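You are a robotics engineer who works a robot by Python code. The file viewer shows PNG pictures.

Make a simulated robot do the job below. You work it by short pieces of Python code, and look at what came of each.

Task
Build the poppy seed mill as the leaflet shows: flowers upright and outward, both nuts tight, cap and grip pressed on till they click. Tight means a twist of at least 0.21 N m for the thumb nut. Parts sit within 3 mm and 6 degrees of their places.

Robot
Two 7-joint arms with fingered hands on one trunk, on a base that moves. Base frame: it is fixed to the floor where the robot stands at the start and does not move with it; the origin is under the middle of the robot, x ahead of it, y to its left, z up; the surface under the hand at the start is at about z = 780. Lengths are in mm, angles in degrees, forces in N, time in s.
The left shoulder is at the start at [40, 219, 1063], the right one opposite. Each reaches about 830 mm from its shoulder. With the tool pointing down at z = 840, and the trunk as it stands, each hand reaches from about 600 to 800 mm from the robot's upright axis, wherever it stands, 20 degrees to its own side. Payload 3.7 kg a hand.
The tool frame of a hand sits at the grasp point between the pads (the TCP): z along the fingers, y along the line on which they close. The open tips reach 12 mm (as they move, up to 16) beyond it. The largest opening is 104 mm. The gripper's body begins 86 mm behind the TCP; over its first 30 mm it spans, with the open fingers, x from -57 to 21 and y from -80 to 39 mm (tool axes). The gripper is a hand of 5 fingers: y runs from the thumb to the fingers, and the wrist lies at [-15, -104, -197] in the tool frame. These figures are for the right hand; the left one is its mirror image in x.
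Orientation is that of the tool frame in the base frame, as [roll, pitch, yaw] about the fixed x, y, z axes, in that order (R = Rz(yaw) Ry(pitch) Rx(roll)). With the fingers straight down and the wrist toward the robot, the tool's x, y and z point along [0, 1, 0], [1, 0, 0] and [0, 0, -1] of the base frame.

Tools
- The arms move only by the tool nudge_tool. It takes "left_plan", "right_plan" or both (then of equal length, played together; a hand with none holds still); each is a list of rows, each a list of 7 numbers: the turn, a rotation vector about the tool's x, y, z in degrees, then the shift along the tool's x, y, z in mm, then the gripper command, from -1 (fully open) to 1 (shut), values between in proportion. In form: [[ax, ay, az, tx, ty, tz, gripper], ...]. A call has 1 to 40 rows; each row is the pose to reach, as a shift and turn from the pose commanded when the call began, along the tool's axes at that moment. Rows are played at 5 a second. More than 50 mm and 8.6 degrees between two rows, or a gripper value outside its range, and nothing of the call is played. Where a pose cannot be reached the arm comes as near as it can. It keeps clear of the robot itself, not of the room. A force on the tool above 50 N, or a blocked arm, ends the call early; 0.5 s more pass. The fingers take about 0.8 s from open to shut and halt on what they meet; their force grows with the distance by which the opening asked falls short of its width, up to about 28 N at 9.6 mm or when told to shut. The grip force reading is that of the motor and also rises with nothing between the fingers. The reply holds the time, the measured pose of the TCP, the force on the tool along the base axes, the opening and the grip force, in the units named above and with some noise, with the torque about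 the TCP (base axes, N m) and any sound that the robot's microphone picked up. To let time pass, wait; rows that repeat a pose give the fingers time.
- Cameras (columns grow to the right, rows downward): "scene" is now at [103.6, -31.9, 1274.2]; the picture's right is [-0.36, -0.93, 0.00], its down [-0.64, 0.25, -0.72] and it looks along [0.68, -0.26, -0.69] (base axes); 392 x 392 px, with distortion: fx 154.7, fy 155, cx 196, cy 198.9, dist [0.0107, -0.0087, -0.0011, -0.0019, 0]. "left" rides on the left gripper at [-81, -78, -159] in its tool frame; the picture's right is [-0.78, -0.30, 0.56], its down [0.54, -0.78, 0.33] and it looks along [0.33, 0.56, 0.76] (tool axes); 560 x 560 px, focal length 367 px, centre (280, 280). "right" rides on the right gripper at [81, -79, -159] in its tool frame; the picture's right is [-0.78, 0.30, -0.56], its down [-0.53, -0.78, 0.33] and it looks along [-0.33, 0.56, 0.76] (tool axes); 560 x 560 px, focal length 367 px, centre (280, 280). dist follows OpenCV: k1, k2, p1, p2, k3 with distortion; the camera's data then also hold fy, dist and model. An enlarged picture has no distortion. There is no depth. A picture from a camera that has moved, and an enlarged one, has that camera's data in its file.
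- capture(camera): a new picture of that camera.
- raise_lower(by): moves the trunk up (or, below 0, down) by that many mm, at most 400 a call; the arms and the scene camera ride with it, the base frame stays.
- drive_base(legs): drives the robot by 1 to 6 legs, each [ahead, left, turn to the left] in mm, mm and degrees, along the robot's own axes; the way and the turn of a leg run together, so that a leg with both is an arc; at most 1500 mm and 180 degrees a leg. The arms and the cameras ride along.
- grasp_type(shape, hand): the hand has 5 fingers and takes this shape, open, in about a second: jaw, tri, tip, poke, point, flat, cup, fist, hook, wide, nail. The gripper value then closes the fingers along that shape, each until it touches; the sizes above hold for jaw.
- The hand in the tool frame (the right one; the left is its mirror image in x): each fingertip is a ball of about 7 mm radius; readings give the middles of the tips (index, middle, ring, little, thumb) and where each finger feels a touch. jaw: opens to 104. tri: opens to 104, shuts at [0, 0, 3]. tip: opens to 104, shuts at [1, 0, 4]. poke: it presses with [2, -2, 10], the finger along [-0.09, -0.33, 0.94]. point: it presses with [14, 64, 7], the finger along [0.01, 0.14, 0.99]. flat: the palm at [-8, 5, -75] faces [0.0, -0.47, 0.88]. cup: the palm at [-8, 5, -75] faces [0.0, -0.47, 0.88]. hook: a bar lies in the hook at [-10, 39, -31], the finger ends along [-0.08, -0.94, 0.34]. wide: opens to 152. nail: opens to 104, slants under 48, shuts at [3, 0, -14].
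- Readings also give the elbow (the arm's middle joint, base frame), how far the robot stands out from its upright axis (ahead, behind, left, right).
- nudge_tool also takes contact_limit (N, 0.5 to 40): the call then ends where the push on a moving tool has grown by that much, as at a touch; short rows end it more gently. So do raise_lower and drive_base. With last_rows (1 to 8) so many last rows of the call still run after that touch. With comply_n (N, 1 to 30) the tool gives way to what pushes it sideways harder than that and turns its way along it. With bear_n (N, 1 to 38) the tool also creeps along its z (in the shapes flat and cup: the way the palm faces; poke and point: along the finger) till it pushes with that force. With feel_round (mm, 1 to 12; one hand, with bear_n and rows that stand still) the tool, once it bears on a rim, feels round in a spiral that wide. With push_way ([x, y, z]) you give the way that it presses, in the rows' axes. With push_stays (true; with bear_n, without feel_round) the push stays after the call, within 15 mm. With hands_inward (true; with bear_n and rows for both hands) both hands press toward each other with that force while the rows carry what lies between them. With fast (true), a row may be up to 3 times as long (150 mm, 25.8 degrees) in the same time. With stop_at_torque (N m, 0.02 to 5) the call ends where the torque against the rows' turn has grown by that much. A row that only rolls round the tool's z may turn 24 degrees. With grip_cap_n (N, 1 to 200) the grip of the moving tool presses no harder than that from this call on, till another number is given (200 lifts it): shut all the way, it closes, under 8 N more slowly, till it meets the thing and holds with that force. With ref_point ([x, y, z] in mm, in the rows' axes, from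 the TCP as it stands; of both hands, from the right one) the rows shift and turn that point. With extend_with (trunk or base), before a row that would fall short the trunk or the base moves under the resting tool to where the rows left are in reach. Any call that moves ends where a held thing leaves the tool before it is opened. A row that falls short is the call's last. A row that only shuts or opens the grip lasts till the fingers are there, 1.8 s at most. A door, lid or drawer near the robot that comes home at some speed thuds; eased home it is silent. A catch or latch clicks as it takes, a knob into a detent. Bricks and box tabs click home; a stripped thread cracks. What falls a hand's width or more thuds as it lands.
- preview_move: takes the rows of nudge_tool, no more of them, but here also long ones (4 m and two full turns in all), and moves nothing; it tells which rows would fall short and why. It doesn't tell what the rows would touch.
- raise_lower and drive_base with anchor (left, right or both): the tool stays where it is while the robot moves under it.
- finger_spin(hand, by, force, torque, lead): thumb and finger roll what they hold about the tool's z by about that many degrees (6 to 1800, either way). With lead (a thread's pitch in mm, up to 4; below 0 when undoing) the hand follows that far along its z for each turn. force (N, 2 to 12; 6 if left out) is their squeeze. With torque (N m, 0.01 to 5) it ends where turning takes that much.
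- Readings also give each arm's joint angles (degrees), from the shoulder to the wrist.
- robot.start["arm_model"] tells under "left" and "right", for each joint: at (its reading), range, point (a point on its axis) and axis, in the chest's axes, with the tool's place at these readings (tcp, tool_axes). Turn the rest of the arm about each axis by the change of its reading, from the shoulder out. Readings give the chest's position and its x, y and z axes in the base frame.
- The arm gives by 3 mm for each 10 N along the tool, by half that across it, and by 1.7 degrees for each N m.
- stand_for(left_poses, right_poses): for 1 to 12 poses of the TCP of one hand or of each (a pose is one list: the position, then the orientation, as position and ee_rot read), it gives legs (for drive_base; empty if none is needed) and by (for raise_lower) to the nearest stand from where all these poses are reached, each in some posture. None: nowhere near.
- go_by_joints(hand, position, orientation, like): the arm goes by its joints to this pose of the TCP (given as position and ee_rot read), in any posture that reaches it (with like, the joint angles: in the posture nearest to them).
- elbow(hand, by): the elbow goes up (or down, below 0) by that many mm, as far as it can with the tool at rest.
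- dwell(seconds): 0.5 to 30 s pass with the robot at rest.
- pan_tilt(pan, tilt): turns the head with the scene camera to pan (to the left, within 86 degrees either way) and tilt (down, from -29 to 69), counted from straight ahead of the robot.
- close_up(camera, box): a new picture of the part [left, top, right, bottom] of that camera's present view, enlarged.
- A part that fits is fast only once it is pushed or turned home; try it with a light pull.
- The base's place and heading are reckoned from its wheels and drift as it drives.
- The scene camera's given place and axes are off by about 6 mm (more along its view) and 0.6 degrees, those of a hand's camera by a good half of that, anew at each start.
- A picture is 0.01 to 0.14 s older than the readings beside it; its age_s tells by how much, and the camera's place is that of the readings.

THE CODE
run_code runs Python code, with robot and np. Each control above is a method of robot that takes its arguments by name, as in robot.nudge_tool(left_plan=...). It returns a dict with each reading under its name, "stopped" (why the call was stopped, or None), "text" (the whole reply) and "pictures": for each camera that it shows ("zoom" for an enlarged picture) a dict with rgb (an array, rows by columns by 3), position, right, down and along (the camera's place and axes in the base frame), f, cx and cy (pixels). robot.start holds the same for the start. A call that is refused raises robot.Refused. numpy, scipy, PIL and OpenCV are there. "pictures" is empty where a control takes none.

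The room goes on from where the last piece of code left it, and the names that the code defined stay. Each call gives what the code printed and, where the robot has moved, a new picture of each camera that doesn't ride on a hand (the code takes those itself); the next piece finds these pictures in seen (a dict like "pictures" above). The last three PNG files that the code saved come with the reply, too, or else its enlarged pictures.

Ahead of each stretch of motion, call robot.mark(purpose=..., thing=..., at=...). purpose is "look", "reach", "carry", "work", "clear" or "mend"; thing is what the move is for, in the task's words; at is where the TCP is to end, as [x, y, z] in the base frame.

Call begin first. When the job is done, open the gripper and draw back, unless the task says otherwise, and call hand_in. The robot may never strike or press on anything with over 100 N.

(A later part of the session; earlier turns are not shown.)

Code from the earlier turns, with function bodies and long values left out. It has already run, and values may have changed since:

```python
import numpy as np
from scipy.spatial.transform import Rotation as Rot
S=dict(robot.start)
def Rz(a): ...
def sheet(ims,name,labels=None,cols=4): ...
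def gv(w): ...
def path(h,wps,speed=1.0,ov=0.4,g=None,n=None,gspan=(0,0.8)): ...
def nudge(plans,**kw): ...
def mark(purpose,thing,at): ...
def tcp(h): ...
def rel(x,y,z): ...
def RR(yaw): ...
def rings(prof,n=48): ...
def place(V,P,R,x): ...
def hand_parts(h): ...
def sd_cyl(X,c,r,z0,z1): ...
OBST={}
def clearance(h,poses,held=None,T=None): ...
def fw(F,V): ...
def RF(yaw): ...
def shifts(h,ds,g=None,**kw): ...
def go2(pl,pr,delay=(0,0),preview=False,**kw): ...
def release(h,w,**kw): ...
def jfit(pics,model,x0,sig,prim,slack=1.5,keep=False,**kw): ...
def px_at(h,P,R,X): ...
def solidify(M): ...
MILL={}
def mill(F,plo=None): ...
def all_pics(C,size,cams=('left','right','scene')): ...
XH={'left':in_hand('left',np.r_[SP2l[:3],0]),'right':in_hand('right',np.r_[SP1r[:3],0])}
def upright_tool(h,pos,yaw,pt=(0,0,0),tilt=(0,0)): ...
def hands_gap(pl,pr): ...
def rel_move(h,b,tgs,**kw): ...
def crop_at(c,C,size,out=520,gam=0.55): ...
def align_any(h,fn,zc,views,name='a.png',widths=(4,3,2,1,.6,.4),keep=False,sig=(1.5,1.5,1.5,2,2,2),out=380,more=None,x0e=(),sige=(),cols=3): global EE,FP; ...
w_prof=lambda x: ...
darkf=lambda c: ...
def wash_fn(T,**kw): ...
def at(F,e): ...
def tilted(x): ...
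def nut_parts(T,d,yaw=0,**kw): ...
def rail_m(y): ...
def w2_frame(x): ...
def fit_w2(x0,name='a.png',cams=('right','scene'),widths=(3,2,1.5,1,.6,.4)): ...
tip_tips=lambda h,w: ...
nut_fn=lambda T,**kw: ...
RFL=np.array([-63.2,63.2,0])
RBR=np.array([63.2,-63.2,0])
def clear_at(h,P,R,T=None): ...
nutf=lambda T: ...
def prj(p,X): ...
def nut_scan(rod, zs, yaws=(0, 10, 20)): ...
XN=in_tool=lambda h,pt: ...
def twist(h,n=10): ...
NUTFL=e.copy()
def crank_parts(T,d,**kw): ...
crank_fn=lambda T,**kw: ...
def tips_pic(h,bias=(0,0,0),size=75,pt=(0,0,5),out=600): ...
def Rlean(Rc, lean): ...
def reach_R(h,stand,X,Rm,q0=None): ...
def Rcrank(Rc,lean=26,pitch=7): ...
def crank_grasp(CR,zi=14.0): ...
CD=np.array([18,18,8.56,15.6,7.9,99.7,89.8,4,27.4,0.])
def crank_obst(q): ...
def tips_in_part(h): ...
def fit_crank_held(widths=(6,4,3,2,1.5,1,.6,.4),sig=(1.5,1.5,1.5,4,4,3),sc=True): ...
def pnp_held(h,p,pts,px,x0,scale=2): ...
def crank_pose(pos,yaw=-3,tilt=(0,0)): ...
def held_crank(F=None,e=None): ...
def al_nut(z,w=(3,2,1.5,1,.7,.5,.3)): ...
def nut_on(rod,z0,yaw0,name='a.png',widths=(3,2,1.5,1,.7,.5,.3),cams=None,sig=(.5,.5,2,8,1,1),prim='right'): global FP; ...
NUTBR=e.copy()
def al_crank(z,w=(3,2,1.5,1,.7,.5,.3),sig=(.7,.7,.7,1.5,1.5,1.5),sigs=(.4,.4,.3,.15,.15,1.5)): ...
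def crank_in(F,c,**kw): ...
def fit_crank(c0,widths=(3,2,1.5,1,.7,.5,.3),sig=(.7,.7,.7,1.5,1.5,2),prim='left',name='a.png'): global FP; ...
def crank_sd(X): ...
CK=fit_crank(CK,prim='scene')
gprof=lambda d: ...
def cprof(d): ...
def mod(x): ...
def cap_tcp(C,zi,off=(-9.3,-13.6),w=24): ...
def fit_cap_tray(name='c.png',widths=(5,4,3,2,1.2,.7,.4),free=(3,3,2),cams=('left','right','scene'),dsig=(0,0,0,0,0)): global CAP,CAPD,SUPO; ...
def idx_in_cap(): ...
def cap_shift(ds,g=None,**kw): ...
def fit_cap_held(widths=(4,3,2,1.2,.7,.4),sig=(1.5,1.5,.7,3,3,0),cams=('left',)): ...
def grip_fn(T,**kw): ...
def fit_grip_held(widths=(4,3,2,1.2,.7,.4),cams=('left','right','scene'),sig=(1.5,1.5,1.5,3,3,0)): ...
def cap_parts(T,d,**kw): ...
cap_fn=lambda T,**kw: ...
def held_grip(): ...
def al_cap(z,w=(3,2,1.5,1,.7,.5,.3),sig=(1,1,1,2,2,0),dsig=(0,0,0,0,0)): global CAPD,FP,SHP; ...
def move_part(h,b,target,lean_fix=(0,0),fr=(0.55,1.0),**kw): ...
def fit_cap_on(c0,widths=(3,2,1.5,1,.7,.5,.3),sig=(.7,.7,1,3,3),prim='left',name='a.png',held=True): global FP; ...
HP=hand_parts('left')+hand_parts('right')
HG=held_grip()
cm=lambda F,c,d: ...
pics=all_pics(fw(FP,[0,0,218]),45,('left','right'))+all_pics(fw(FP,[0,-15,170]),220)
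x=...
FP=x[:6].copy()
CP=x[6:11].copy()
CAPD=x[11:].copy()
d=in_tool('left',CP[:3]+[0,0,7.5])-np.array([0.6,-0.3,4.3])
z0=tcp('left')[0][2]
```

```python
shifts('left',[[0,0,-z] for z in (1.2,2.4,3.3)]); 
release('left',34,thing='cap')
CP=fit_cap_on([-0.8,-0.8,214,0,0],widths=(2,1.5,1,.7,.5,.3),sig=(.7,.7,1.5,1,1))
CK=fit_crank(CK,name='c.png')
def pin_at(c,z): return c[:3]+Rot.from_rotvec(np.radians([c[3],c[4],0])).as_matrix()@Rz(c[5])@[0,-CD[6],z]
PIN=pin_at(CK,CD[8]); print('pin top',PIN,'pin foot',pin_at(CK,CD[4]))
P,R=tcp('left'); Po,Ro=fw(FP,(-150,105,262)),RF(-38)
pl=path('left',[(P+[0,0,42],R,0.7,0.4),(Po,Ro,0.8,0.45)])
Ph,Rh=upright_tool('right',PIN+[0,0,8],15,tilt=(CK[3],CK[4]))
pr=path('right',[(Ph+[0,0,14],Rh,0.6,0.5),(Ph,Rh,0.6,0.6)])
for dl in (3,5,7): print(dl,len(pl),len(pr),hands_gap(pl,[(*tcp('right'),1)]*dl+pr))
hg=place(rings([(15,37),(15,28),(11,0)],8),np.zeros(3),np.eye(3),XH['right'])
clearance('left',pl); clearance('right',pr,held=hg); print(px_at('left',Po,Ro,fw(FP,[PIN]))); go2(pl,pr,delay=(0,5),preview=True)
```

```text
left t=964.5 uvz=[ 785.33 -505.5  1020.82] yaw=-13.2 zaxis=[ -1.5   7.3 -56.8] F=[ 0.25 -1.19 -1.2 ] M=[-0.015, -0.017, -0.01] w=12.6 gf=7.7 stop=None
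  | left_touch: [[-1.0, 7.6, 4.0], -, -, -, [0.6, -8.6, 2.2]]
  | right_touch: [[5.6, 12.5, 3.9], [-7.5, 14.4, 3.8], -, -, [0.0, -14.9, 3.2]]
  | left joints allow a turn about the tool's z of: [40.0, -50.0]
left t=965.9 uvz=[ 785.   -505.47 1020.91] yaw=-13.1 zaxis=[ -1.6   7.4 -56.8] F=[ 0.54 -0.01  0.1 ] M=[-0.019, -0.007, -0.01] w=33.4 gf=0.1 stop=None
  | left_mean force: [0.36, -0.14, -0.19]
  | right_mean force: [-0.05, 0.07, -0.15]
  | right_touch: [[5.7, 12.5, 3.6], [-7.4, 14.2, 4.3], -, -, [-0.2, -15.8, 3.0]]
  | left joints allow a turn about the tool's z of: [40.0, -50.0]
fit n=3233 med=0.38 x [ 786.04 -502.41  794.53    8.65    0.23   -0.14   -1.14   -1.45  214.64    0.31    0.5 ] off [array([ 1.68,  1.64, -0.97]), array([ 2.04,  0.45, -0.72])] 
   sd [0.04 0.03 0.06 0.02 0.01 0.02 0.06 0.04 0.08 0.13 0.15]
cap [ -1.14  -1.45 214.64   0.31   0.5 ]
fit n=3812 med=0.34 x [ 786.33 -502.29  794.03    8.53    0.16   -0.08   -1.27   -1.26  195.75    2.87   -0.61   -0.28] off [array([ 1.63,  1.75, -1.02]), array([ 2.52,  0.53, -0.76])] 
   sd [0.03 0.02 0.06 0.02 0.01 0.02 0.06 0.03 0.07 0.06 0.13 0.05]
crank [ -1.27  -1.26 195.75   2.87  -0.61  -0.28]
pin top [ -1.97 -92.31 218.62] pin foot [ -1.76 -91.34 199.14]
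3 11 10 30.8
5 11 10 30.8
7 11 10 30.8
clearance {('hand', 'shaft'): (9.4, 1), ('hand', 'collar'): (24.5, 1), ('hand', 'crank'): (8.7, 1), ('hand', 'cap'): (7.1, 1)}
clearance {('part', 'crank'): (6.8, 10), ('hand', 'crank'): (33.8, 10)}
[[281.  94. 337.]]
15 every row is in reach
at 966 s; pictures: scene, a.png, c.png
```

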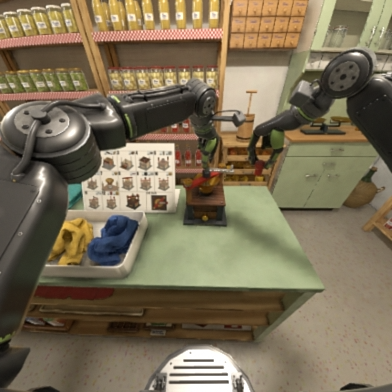

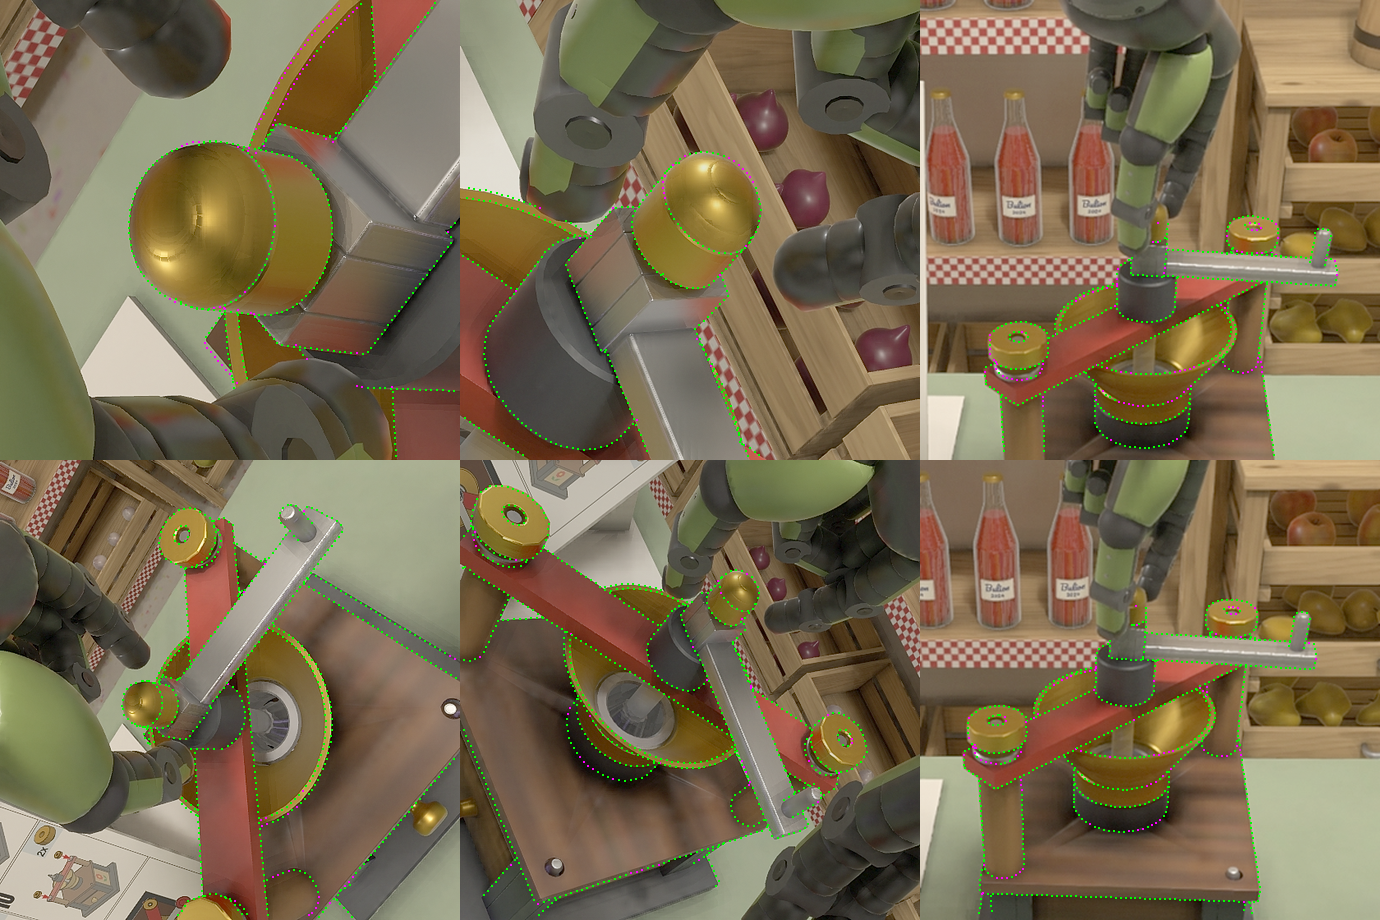

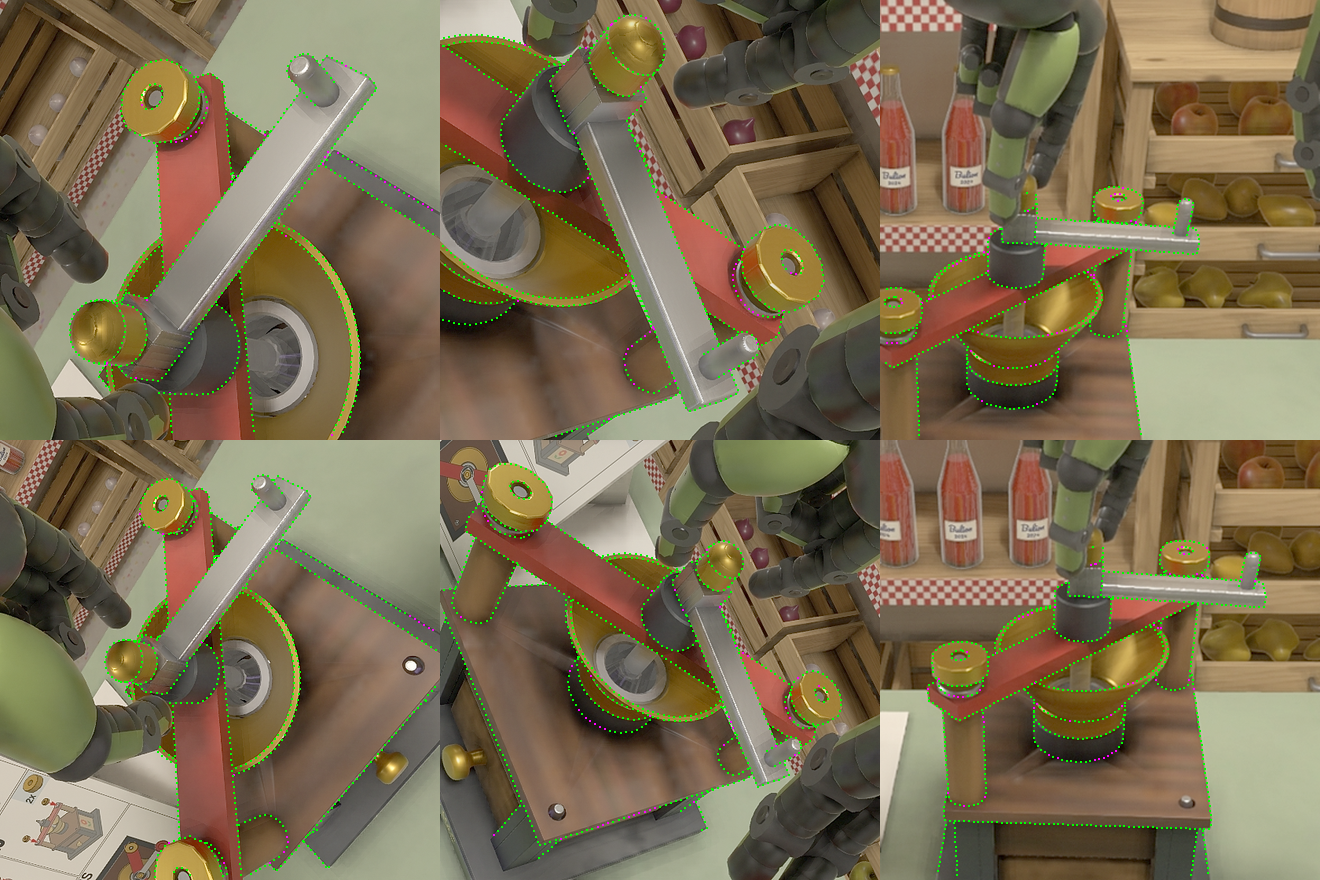

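```python
mark('carry','grip',Ph)
go2(pl,pr,delay=(0,5))
def al_grip(z,w=(3,2,1.5,1,.7,.5,.3),sig=(1,1,1,2,2,0),csig=(.5,.5,.5,.7,.7,1.5)):
    global CK,PIN
    old=MILL.pop('crank')
    try: b=align_any('right',grip_fn,(0,0,30),[(np.array([PIN[0],PIN[1],z]),80,None),(np.array([0,-30,175]),230,None)],sig=sig,widths=w,more=lambda F,e:crank_in(F,e),x0e=CK,sige=csig,out=440)
    finally: MILL['crank']=old
    CK=EE.copy(); c=CK.copy(); MILL['crank']=lambda F:crank_in(F,c); PIN=pin_at(CK,CD[8]); foot=pin_at(CK,CD[4]); ax=(PIN-foot)/np.linalg.norm(PIN-foot); hgt=(b-foot)@ax
    print('pin top',np.round(PIN,2),'pin lean',np.round(57.3*ax[:2],2),'grip above arm',round(hgt,2),'off axis',np.round((b-foot-hgt*ax)[:2],2)); return b,foot,ax
b,foot,ax=al_grip(232,(4,3,2,1.5,1,.7,.5,.3))
```

```text
left t=969.9 uvz=[ 621.44 -421.95 1055.56] yaw=-29.4 zaxis=[ -0.1  -0.  -57.3] F=[ 0.32  0.01 -0.2 ] M=[0.026, -0.011, 0.02] w=33.4 gf=0.0 stop=None
right t=969.9 uvz=[ 795.81 -593.42 1059.56] yaw=23.9 zaxis=[ -0.5   3.7 -57.2] F=[ 0.28  0.11 -0.3 ] M=[0.009, 0.004, 0.01] w=24.5 gf=11.9 stop=None
  | right_touch: [[6.8, 13.0, 4.1], [-8.2, 13.5, 4.9], -, -, [0.5, -14.6, 3.8]]
  | left joints allow a turn about the tool's z of: [100.0, -150.0]
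  | right joints allow a turn about the tool's z of: [90.0, -70.0]
fit n=2910 med=0.38 x [ 788.11 -501.18  794.24    8.64    0.15   -0.02    0.46   -0.2     0.02    1.45    1.62    0.     -0.9    -1.34  195.29    2.54   -0.31   -0.53] off [array([-0.41, -1.98, -0.81]), array([ 1.14, -0.65, -1.43])] 
   sd [0.04 0.02 0.07 0.02 0.02 0.02 0.04 0.04 0.08 0.04 0.05 0.   0.08 0.04 0.09 0.06 0.15 0.05]
right origin [ -4.53 -90.94 226.35] lean deg [ 0.56 -4.43] yaw -9.61 extra [ -0.9   -1.34 195.29   2.54  -0.31  -0.53]
pin top [ -1.88 -92.26 218.68] pin lean [-0.31 -2.54] grip above arm 27.11 off axis [-2.61  1.65]
at 970 s; pictures: scene, a.png
```

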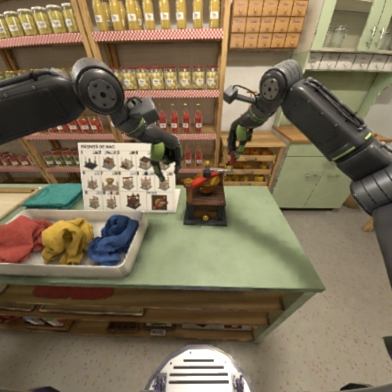

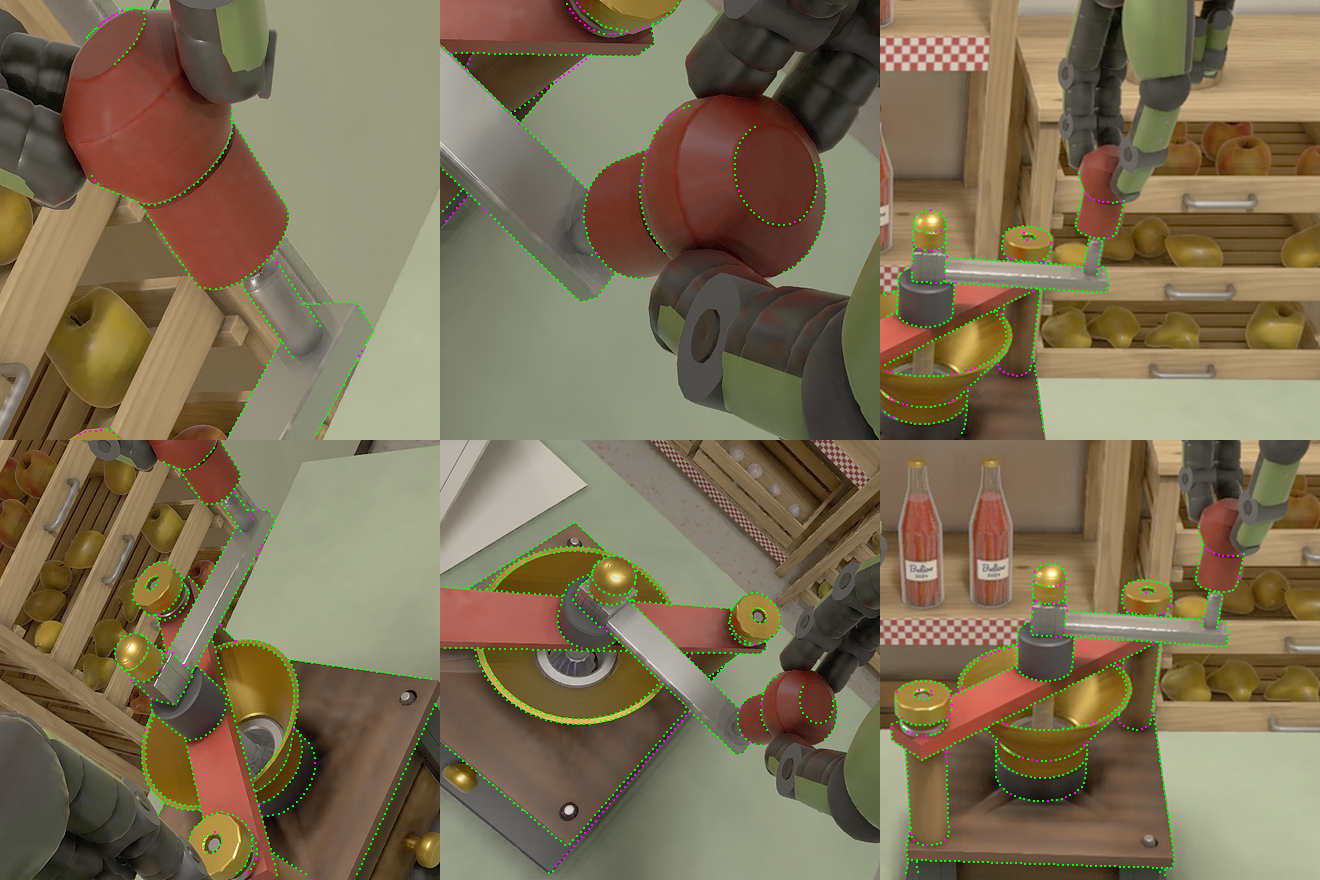

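```python
t=PIN+ax*2.3+np.array([-0.4,0.25,0])
move_part('right',b,t,lean_fix=(0.7,-1.6),contact_limit=2)
b,foot,ax=al_grip(228)
```

```text
right t=970.7 uvz=[ 798.55 -594.44 1056.36] yaw=23.8 zaxis=[  0.2   2.6 -57.2] F=[ 0.18 -0.47 -0.1 ] M=[0.052, 0.031, 0.01] w=24.5 gf=11.9 stop=None
  | right_touch: [[6.9, 12.8, 3.9], [-8.7, 14.1, 5.4], -, -, [-0.1, -14.9, 3.4]]
  | right joints allow a turn about the tool's z of: [90.0, -70.0]
fit n=2896 med=0.35 x [ 789.43 -502.2   795.32    8.59    0.2    -0.09    0.13   -0.05   -0.26   -0.08   -0.03    0.     -0.82   -1.2   195.19    2.39   -0.41   -0.65] off [array([-1.72, -0.73, -1.73]), array([-0.32,  0.4 , -2.27])] 
   sd [0.04 0.02 0.07 0.02 0.02 0.03 0.04 0.04 0.08 0.04 0.05 0.   0.08 0.04 0.09 0.06 0.15 0.05]
right origin [ -2.61 -91.83 222.41] lean deg [ 0.08 -3.12] yaw -9.69 extra [ -0.82  -1.2  195.19   2.39  -0.41  -0.65]
pin top [ -2.03 -92.06 218.82] pin lean [-0.41 -2.39] grip above arm 23.08 off axis [-0.55  0.38]
at 971 s; pictures: scene, a.png
```

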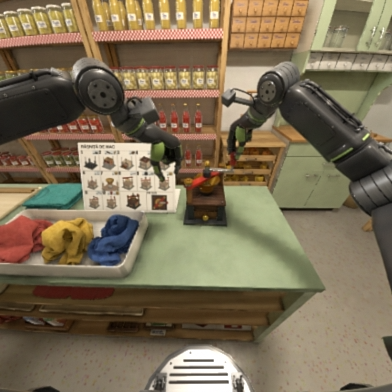

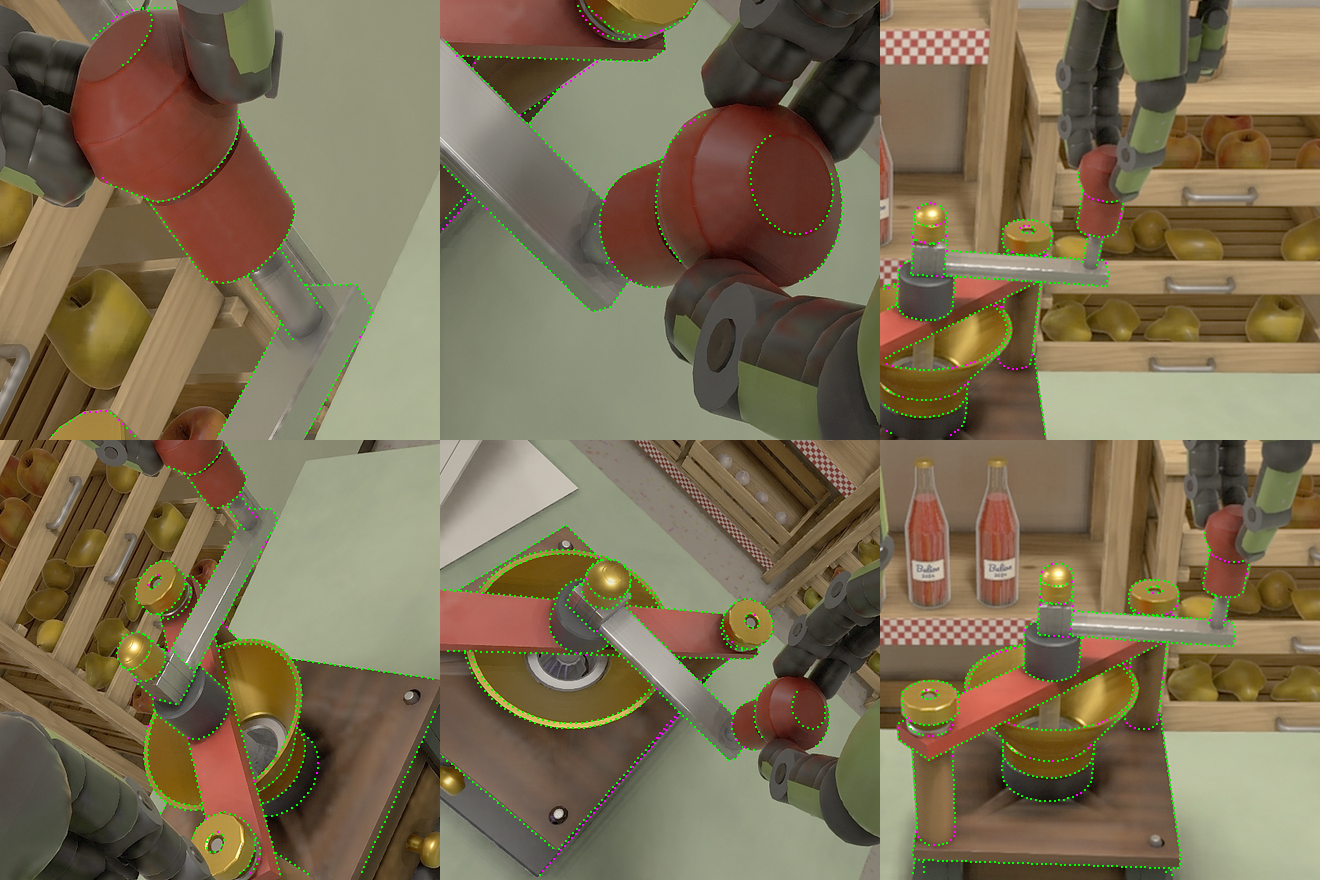

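```python
rel_move('right',b,[foot+ax*h_+np.array([-0.15,0.1,0]) for h_ in (21,19,17,14,10.5,7,4.5,2.5,1)],contact_limit=3)
b,foot,ax=al_grip(218)
```

```text
right t=972.8 uvz=[ 797.93 -594.26 1034.01] yaw=23.7 zaxis=[  0.3   2.7 -57.2] F=[0.08 0.35 0.3 ] M=[-0.037, -0.014, -0.01] w=23.8 gf=11.5 stop=None
  | right_touch: [[6.7, 12.3, 3.6], [-7.8, 13.9, 4.1], -, -, [-0.4, -14.9, 2.8]]
  | right joints allow a turn about the tool's z of: [90.0, -70.0]
fit n=2805 med=0.34 x [ 788.11 -502.48  794.56    8.55    0.19   -0.16    0.27   -0.11    0.14   -0.18   -0.92    0.     -0.76   -1.08  195.11    2.53   -0.4    -0.48] off [array([-0.47, -0.39, -0.79]), array([ 1.28,  0.7 , -1.65])] 
   sd [0.04 0.03 0.06 0.02 0.02 0.02 0.04 0.04 0.08 0.04 0.05 0.   0.08 0.04 0.09 0.07 0.2  0.06]
right origin [ -1.36 -91.45 200.67] lean deg [-0.78 -2.84] yaw -9.78 extra [ -0.76  -1.08 195.11   2.53  -0.4   -0.48]
pin top [ -1.7  -92.   218.51] pin lean [-0.4  -2.53] grip above arm 1.65 off axis [ 0.21 -0.24]
at 973 s; pictures: scene, a.png
```

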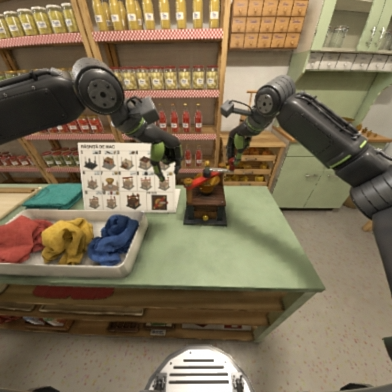

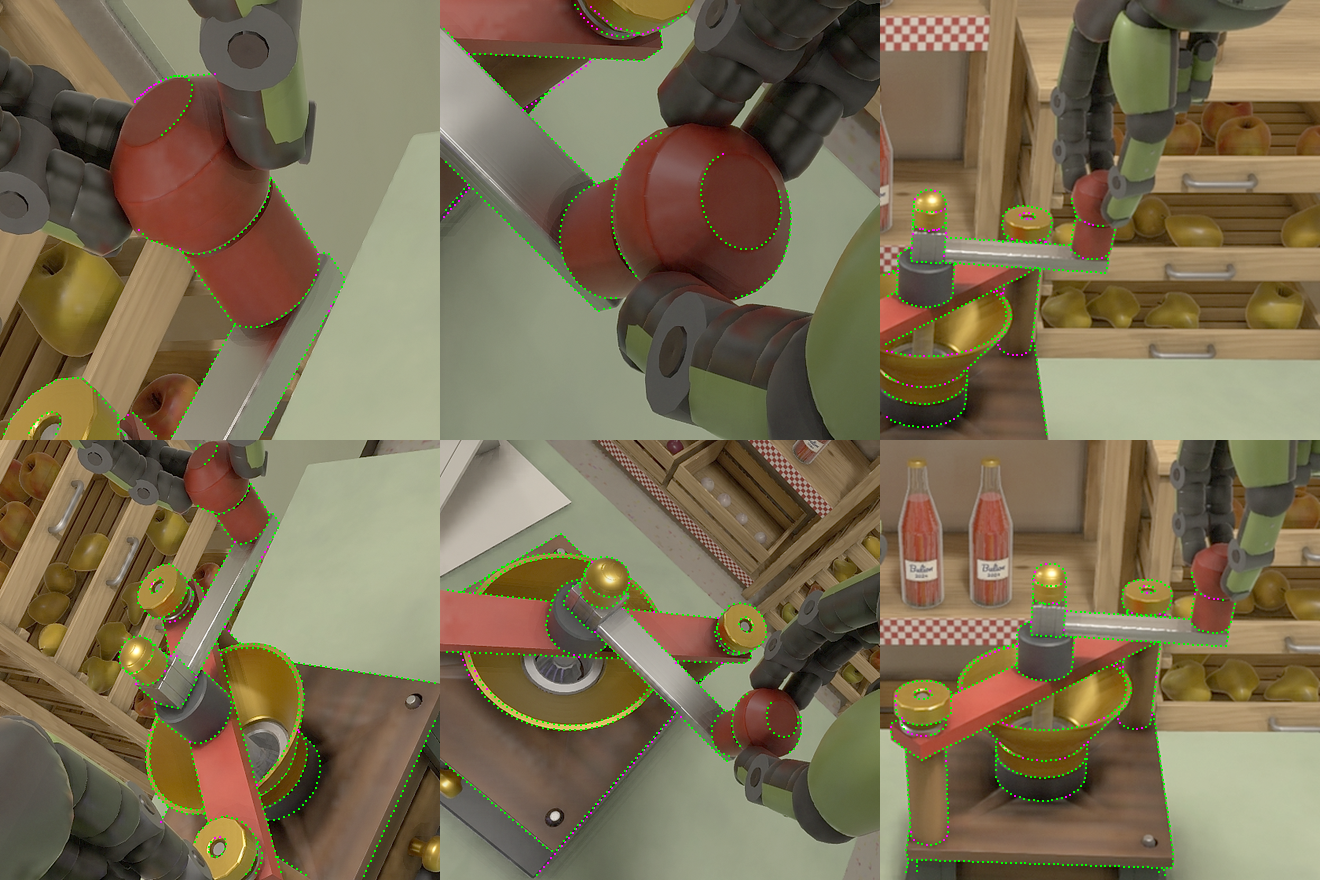

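```python
mark('work','grip',tcp('right')[0]-[0,0,3])
nudge({'right':[[0,0,0,0,0,0,1.0]]*8},bear_n=10,grip_cap_n=22); print(S['right_fingertips'])
b,foot,ax=al_grip(216,sig=(1,1,2,2,2,0),csig=(.5,.5,1,2,1,1.5))
```

```text
right t=974.6 uvz=[ 798.74 -594.73 1028.91] yaw=23.6 zaxis=[  0.6   2.4 -57.2] F=[-1.03 -2.33 11.1 ] M=[0.021, 0.029, -0.01] w=21.4 gf=22.7 stop=None
  | left_mean force: [0.07, 0.03, -0.22]
  | right_mean force: [-0.11, -1.66, 6.63]
  | right_touch: [[8.3, 12.7, 4.4], [-6.6, 14.1, 3.7], -, -, [-0.1, -15.1, 3.0]]
  | right joints allow a turn about the tool's z of: [90.0, -70.0]
  | heard: snap
[[9.5, 16.0, 3.4], [-8.3, 17.8, 3.2], [-25.2, -4.3, -65.5], [-37.4, -5.6, -71.3], [0.2, -20.6, 3.2]]
fit n=2831 med=0.34 x [ 788.14 -502.52  794.25    8.59    0.17   -0.04   -0.05    0.13   -0.12    1.91    0.78    0.     -0.69   -0.81  195.17    4.66   -0.97   -0.17] off [array([-0.76, -0.49, -0.56]), array([ 0.83,  0.61, -1.09])] 
   sd [0.05 0.03 0.06 0.01 0.02 0.02 0.04 0.04 0.08 0.05 0.05 0.   0.08 0.04 0.09 0.07 0.2  0.06]
right origin [ -0.89 -91.26 196.04] lean deg [-0.7  -4.53] yaw -9.88 extra [ -0.69  -0.81 195.17   4.66  -0.97  -0.17]
pin top [ -1.37 -92.54 215.17] pin lean [-0.97 -4.66] grip above arm 0.32 off axis [ 0.15 -0.29]
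at 975 s; pictures: scene, a.png
```

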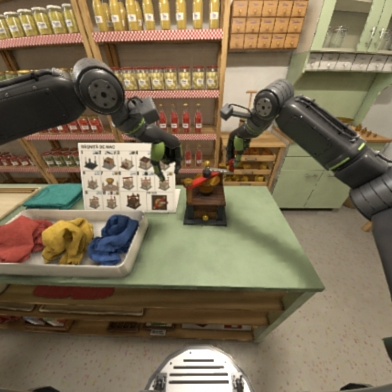

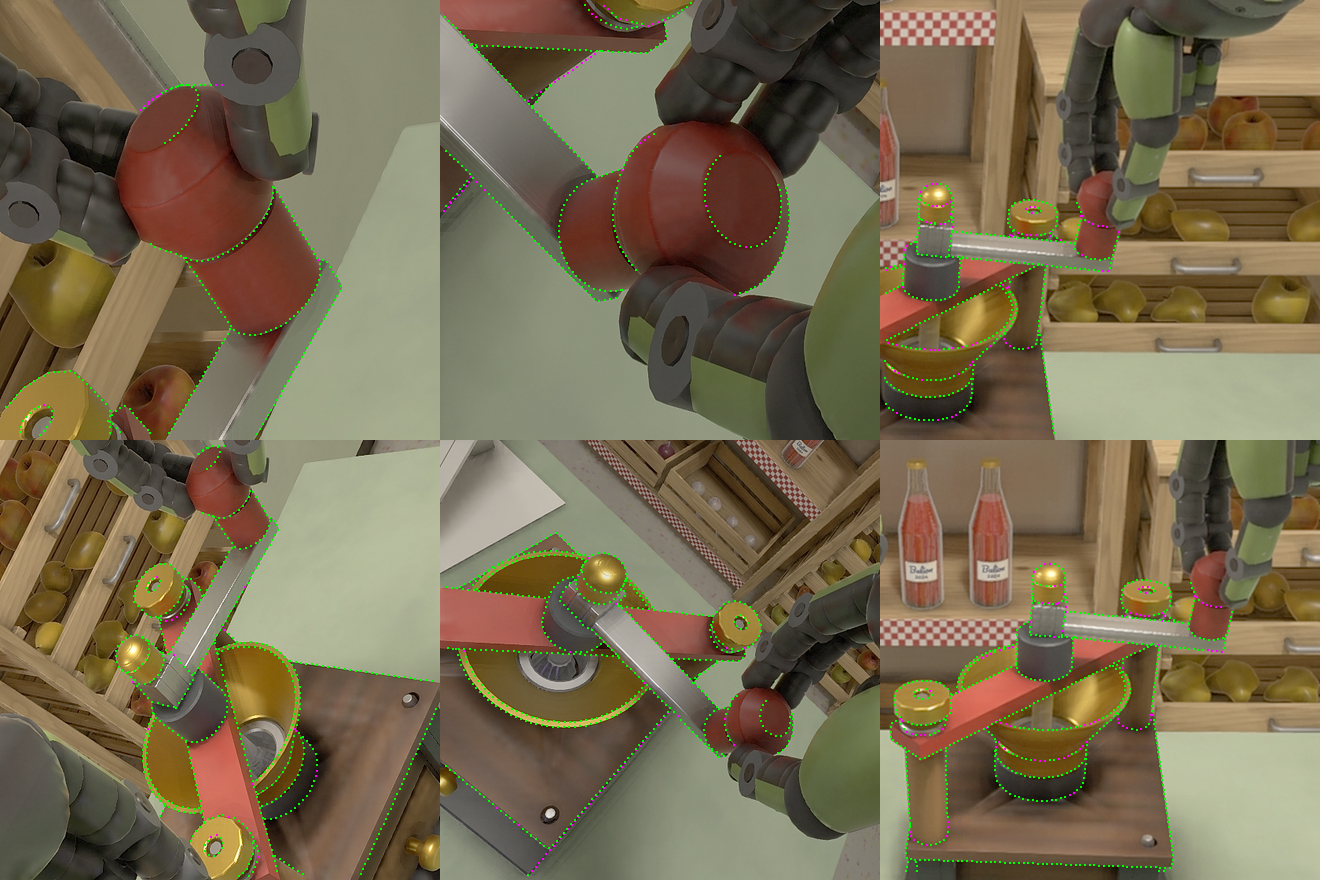

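```python
z0=tcp('right')[0][2]
shifts('right',[[0,0.1*z,z] for z in (2,4.5,7,9.5,11.5,11.5,11.5)],grip_cap_n=12); print('rose',tcp('right')[0][2]-z0)
CK=CK*[1,1,1,0,1,1]+[0,0,0,0.3,0,0]
b,foot,ax=al_grip(220,w=(5,4,3,2,1.5,1,.7,.5,.3),sig=(1,1,1,3,3,0),csig=(.5,.5,1,3,1,1.5))
```

```text
right t=976.1 uvz=[ 796.79 -592.3  1034.83] yaw=23.7 zaxis=[  0.3   2.3 -57.3] F=[-0.75 -0.29 -0.9 ] M=[-0.005, 0.041, 0.01] w=21.6 gf=12.0 stop=None
  | left_mean force: [0.41, 0.2, -0.42]
  | right_mean force: [0.09, 0.21, -0.34]
  | right_touch: [[6.9, 13.2, 4.0], [-7.5, 13.0, 4.4], -, -, [1.4, -15.6, 3.9]]
  | right joints allow a turn about the tool's z of: [90.0, -70.0]
rose 5.926992247416365
fit n=2777 med=0.35 x [ 786.86 -502.34  794.21    8.46    0.04   -0.2     0.03   -0.34    0.65   -2.94   -1.09    0.     -0.24   -0.71  194.9     1.32   -1.77   -0.38] off [array([ 1.78, -0.55, -0.02]), array([ 2.63,  0.47, -1.23])] 
   sd [0.04 0.03 0.06 0.02 0.02 0.02 0.04 0.04 0.08 0.04 0.05 0.   0.09 0.05 0.1  0.07 0.22 0.06]
right origin [ -0.93 -90.89 201.05] lean deg [-0.79 -1.52] yaw -9.67 extra [ -0.24  -0.71 194.9    1.32  -1.77  -0.38]
pin top [ -1.66 -91.12 220.18] pin lean [-1.77 -1.32] grip above arm 0.35 off axis [ 0.14 -0.21]
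at 976 s; pictures: scene, a.png
```

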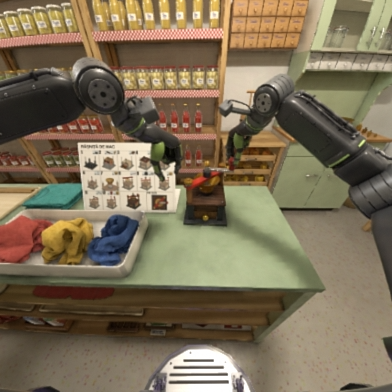

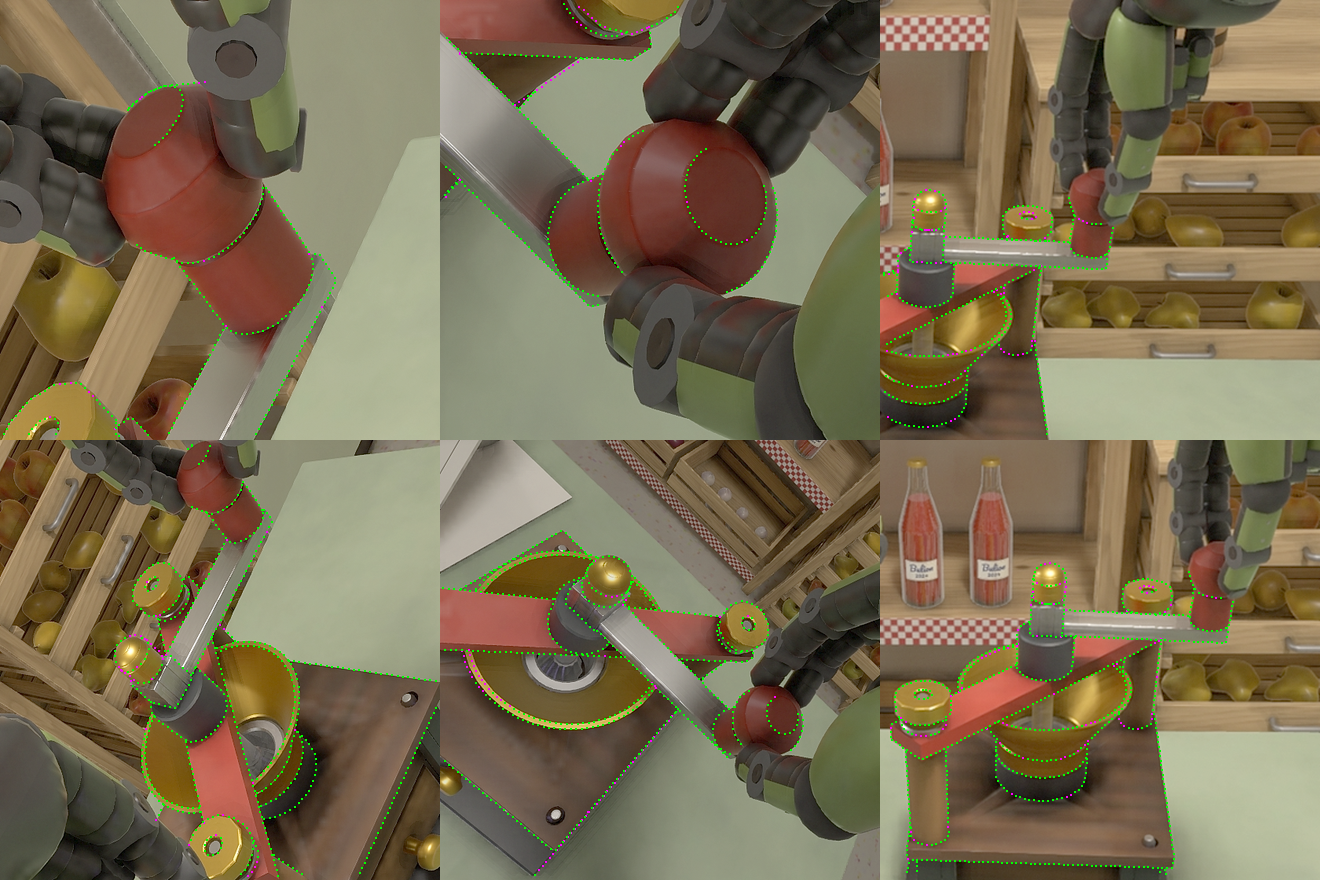

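```python
P,R=tcp('right'); mark('clear','grip',P)
nudge({'right':[[0,0,0,0,0,1.0,1.0],[0,0,0,0,0,1.0,gv(50)],[0,0,0,0,0,1.0,gv(50)]]}); print(S['right_fingertips'])
P,R=tcp('right'); Pr=rel(450,-240,1075); Pl=rel(450,225,1070)
OBST['grip']=lambda X:sd_cyl(X,(-1.5,-92.5),15,198,245)
pr=path('right',[(P+[0,0,40],R,0.7,0.4),(Pr,RR(28),0.8,0.45)],g=-1,gspan=(0.35,0.9)); pl=path('left',[(Pl,RR(-35),0.5)],g=-1,gspan=(0.1,0.8))
print(len(pl),len(pr),hands_gap(pl,pr)); clearance('right',pr); clearance('left',pl,T=tip_tips('left',104)); go2(pl,pr,preview=True)
```

```text
right t=978.0 uvz=[ 798.42 -592.27 1034.62] yaw=23.7 zaxis=[  0.4   2.2 -57.3] F=[ 0.07 -0.19  1.3 ] M=[0.006, 0.013, 0.0] w=50.4 gf=0.1 stop=None
  | left_mean force: [-0.18, -0.21, -0.04]
  | right_mean force: [0.16, 0.14, 0.28]
  | right joints allow a turn about the tool's z of: [90.0, -70.0]
[[8.6, 32.5, 4.3], [-10.0, 31.5, 3.9], [-25.1, -7.0, -56.3], [-35.8, -7.9, -62.4], [-0.4, -33.3, 2.8]]
12 11 102.1
clearance {('hand', 'crank'): (25.7, 1), ('hand', 'grip'): (9.5, 1)}
clearance {}
12 every row is in reach
at 978 s; pictures: scene
```

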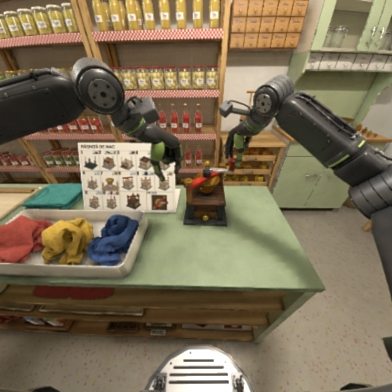

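```python
mark('clear','mill',Pr)
go2(pl,pr)
HP=hand_parts('left')+hand_parts('right'); old={k:MILL.pop(k) for k in ('crank','cap')}
rot=lambda c:Rot.from_rotvec(np.radians([c[3],c[4],0])).as_matrix()
def fin(x):
    F=x[:6]; return solidify(mill(F)+crank_in(F,x[6:12])+cm(F,x[12:17],CAPD)+grip_fn(lambda V:fw(F,np.array(V,float)@rot(x[17:22]).T+x[17:20]))+HP)
pics=all_pics(fw(FP,[0,-45,215]),150)+all_pics(fw(FP,[0,-10,115]),330)
x=jfit(pics,fin,np.r_[FP,-0.6,-1,195,2.5,-0.5,-0.5,CP,-1.2,-91.2,199.4,2.5,-0.5],np.r_[3,3,2,.5,.15,.15,.7,.7,.7,1.5,1.5,2,.7,.7,1,2,2,2,2,2,2,2],'scene',slack=3,name='a.png',widths=(4,3,2,1.5,1,.7,.5,.3),size=520,cols=3)
FP=x[:6].copy(); MILL.update(old); print('crank',np.round(x[6:12],2),'cap',np.round(x[12:17],2),'grip',np.round(x[17:],2),'pin foot',np.round(pin_at(x[6:12],CD[4]),2))
ims=[crop_at(c,fw(FP,[0,-5,110]),330,620,0.7) for c in ('left','scene','right')]
sheet(ims,'t.png',cols=3)
```

```text
left t=980.9 uvz=[ 560.22 -286.34 1069.92] yaw=-22.7 zaxis=[  0.2   0.3 -57.3] F=[ 0.55 -0.32 -0.3 ] M=[-0.015, -0.017, -0.03] w=97.4 gf=0.0 stop=None
right t=980.9 uvz=[ 660.68 -740.98 1074.37] yaw=40.4 zaxis=[ -0.1   0.3 -57.3] F=[ 0.37 -0.39  0.2 ] M=[0.015, 0.017, -0.04] w=101.1 gf=0.1 stop=None
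  | left joints allow a turn about the tool's z of: [100.0, -160.0]
  | right joints allow a turn about the tool's z of: [150.0, -100.0]
fit n=3710 med=0.34 x [ 788.78 -501.93  793.12    8.6     0.12   -0.06   -0.56   -1.07  194.98    1.79   -1.05   -1.13   -0.42   -1.61  214.46    0.39   -3.05   -1.2   -91.71
  199.64    2.9    -1.9 ] off [array([-1.44, -1.22,  0.99]), array([-0.03,  0.9 ,  1.99])] 
   sd [0.24 0.05 0.15 0.02 0.02 0.02 0.07 0.05 0.05 0.13 0.2  0.15 0.08 0.07 0.05 0.38 0.34 0.15 0.08 0.11 0.12 0.17]
crank [ -0.56  -1.07 194.98   1.79  -1.05  -1.13] cap [ -0.42  -1.61 214.46   0.39  -3.05] grip [ -1.2  -91.71 199.64   2.9   -1.9 ] pin foot [ -2.45 -91.06 200.04]
at 985 s; pictures: scene, a.png, t.png
```

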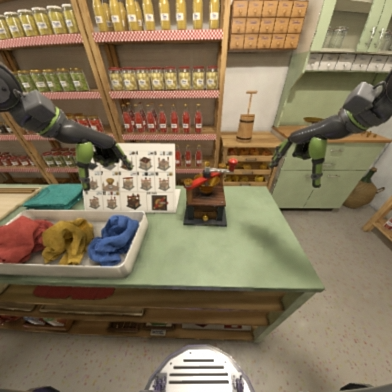

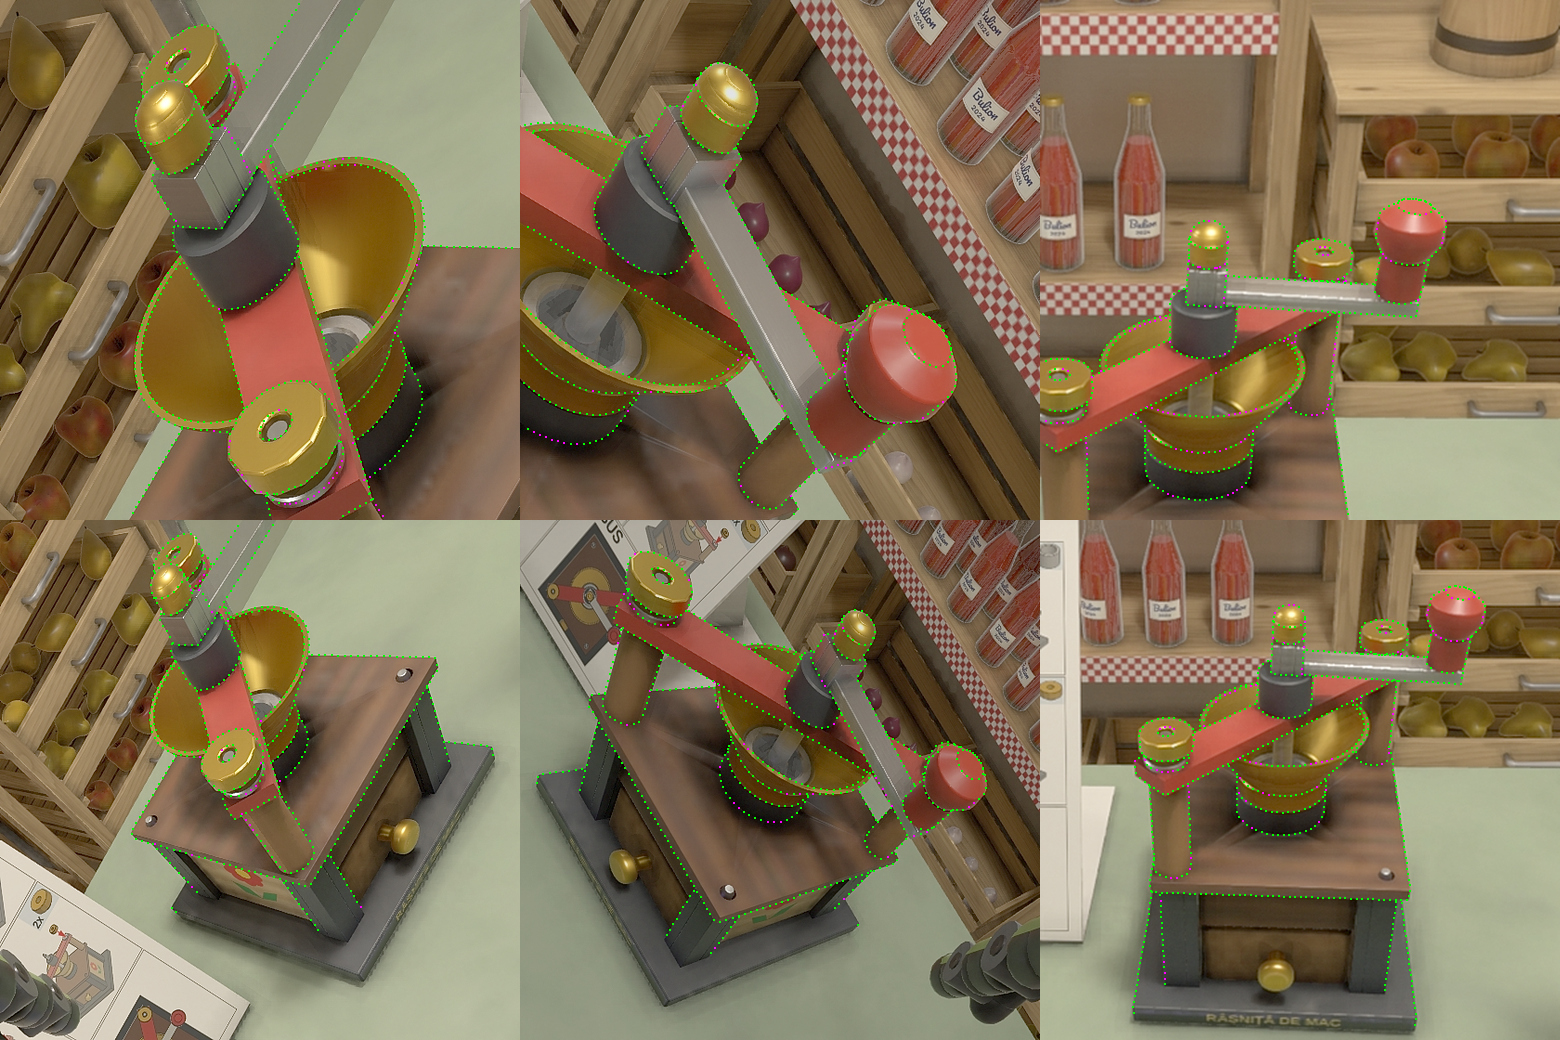

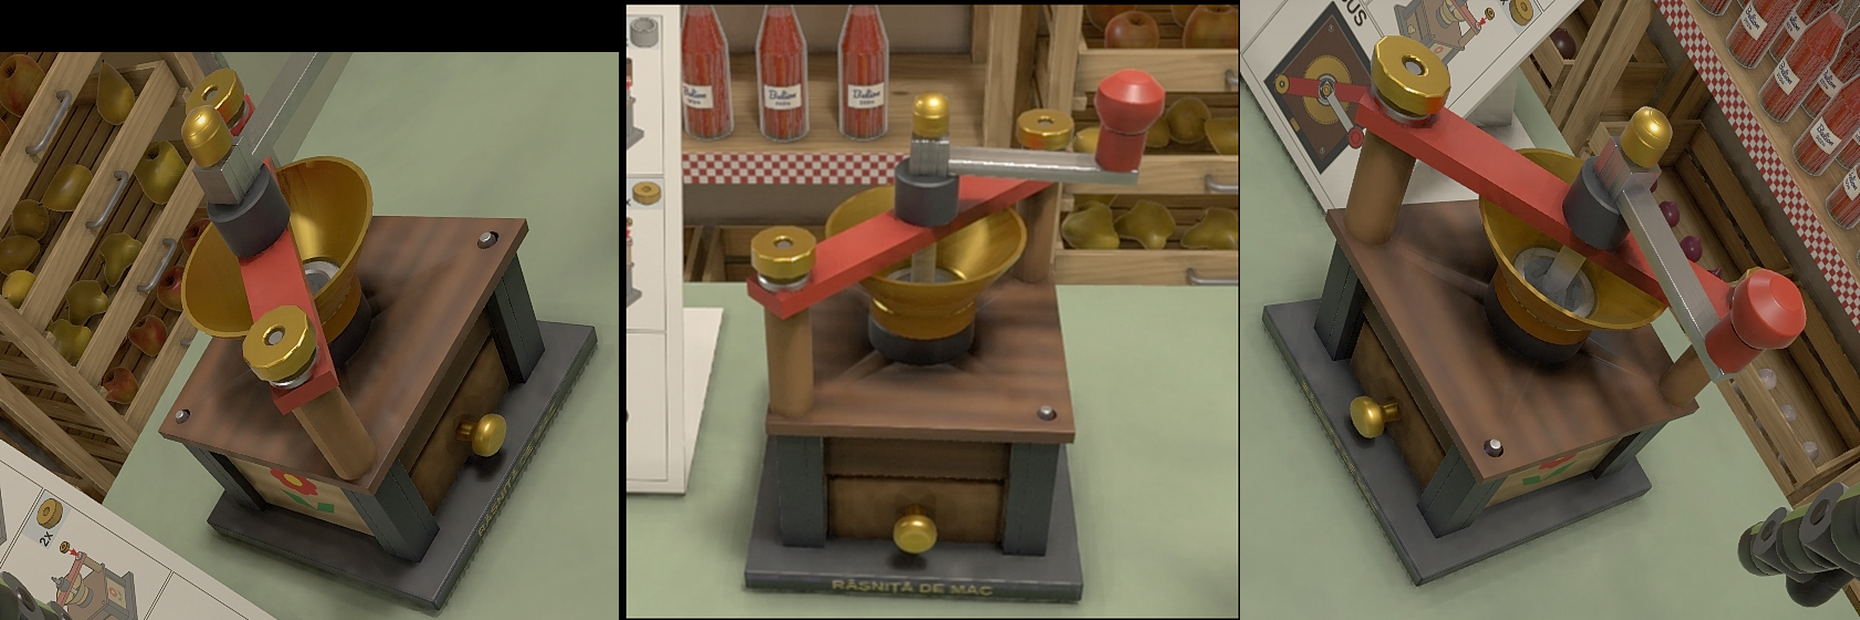

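```python
HOLDC=False
MILL['grip']=lambda F,g=x[17:22].copy():grip_fn(lambda V:fw(F,np.array(V,float)@rot(g).T+g[:3]))
a=MILL.pop('nutFL'); e1=nut_on(RFL,173.5,NUTFL[3],widths=(2,1.5,1,.7,.5,.3),sig=(.5,.5,1,5,1,1),prim='left'); MILL['nutFL']=a
a=MILL.pop('nutBR'); e2=nut_on(RBR,174,NUTBR[3],widths=(2,1.5,1,.7,.5,.3),sig=(.5,.5,1,5,1,1),prim='left',name='c.png'); MILL['nutBR']=a
print('turn since tightening: front',round(e1[3]-NUTFL[3],1),'rear',round(e2[3]-NUTBR[3],1))
ims=[crop_at(c,fw(FP,[-70,0,35]),170,620,0.55) for c in ('left','scene','right')]
sheet(ims,'t.png',cols=3)
```

```text
fit n=3506 med=0.40 x [ 787.71 -503.35  793.66    8.57    0.12   -0.16  -62.89   63.6   173.59   20.28   -0.09   -1.28] off [array([1.17, 2.31, 1.37]), array([ 1.59,  1.46, -1.  ])] 
   sd [0.08 0.04 0.07 0.01 0.01 0.01 0.03 0.02 0.03 0.29 0.11 0.1 ]
nut [-62.89  63.6  173.59  20.28  -0.09  -1.28]
fit n=3397 med=0.44 x [ 787.75 -503.41  793.65    8.59    0.17   -0.07   63.29  -63.01  174.19   -9.59   -0.47   -0.03] off [array([1.14, 2.47, 1.34]), array([ 2.24,  1.67, -1.49])] 
   sd [0.08 0.04 0.06 0.01 0.01 0.01 0.05 0.03 0.04 0.63 0.22 0.18]
nut [ 63.29 -63.01 174.19  -9.59  -0.47  -0.03]
turn since tightening: front 2.7 rear 0.9
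at 994 s; pictures: a.png, c.png, t.png
```

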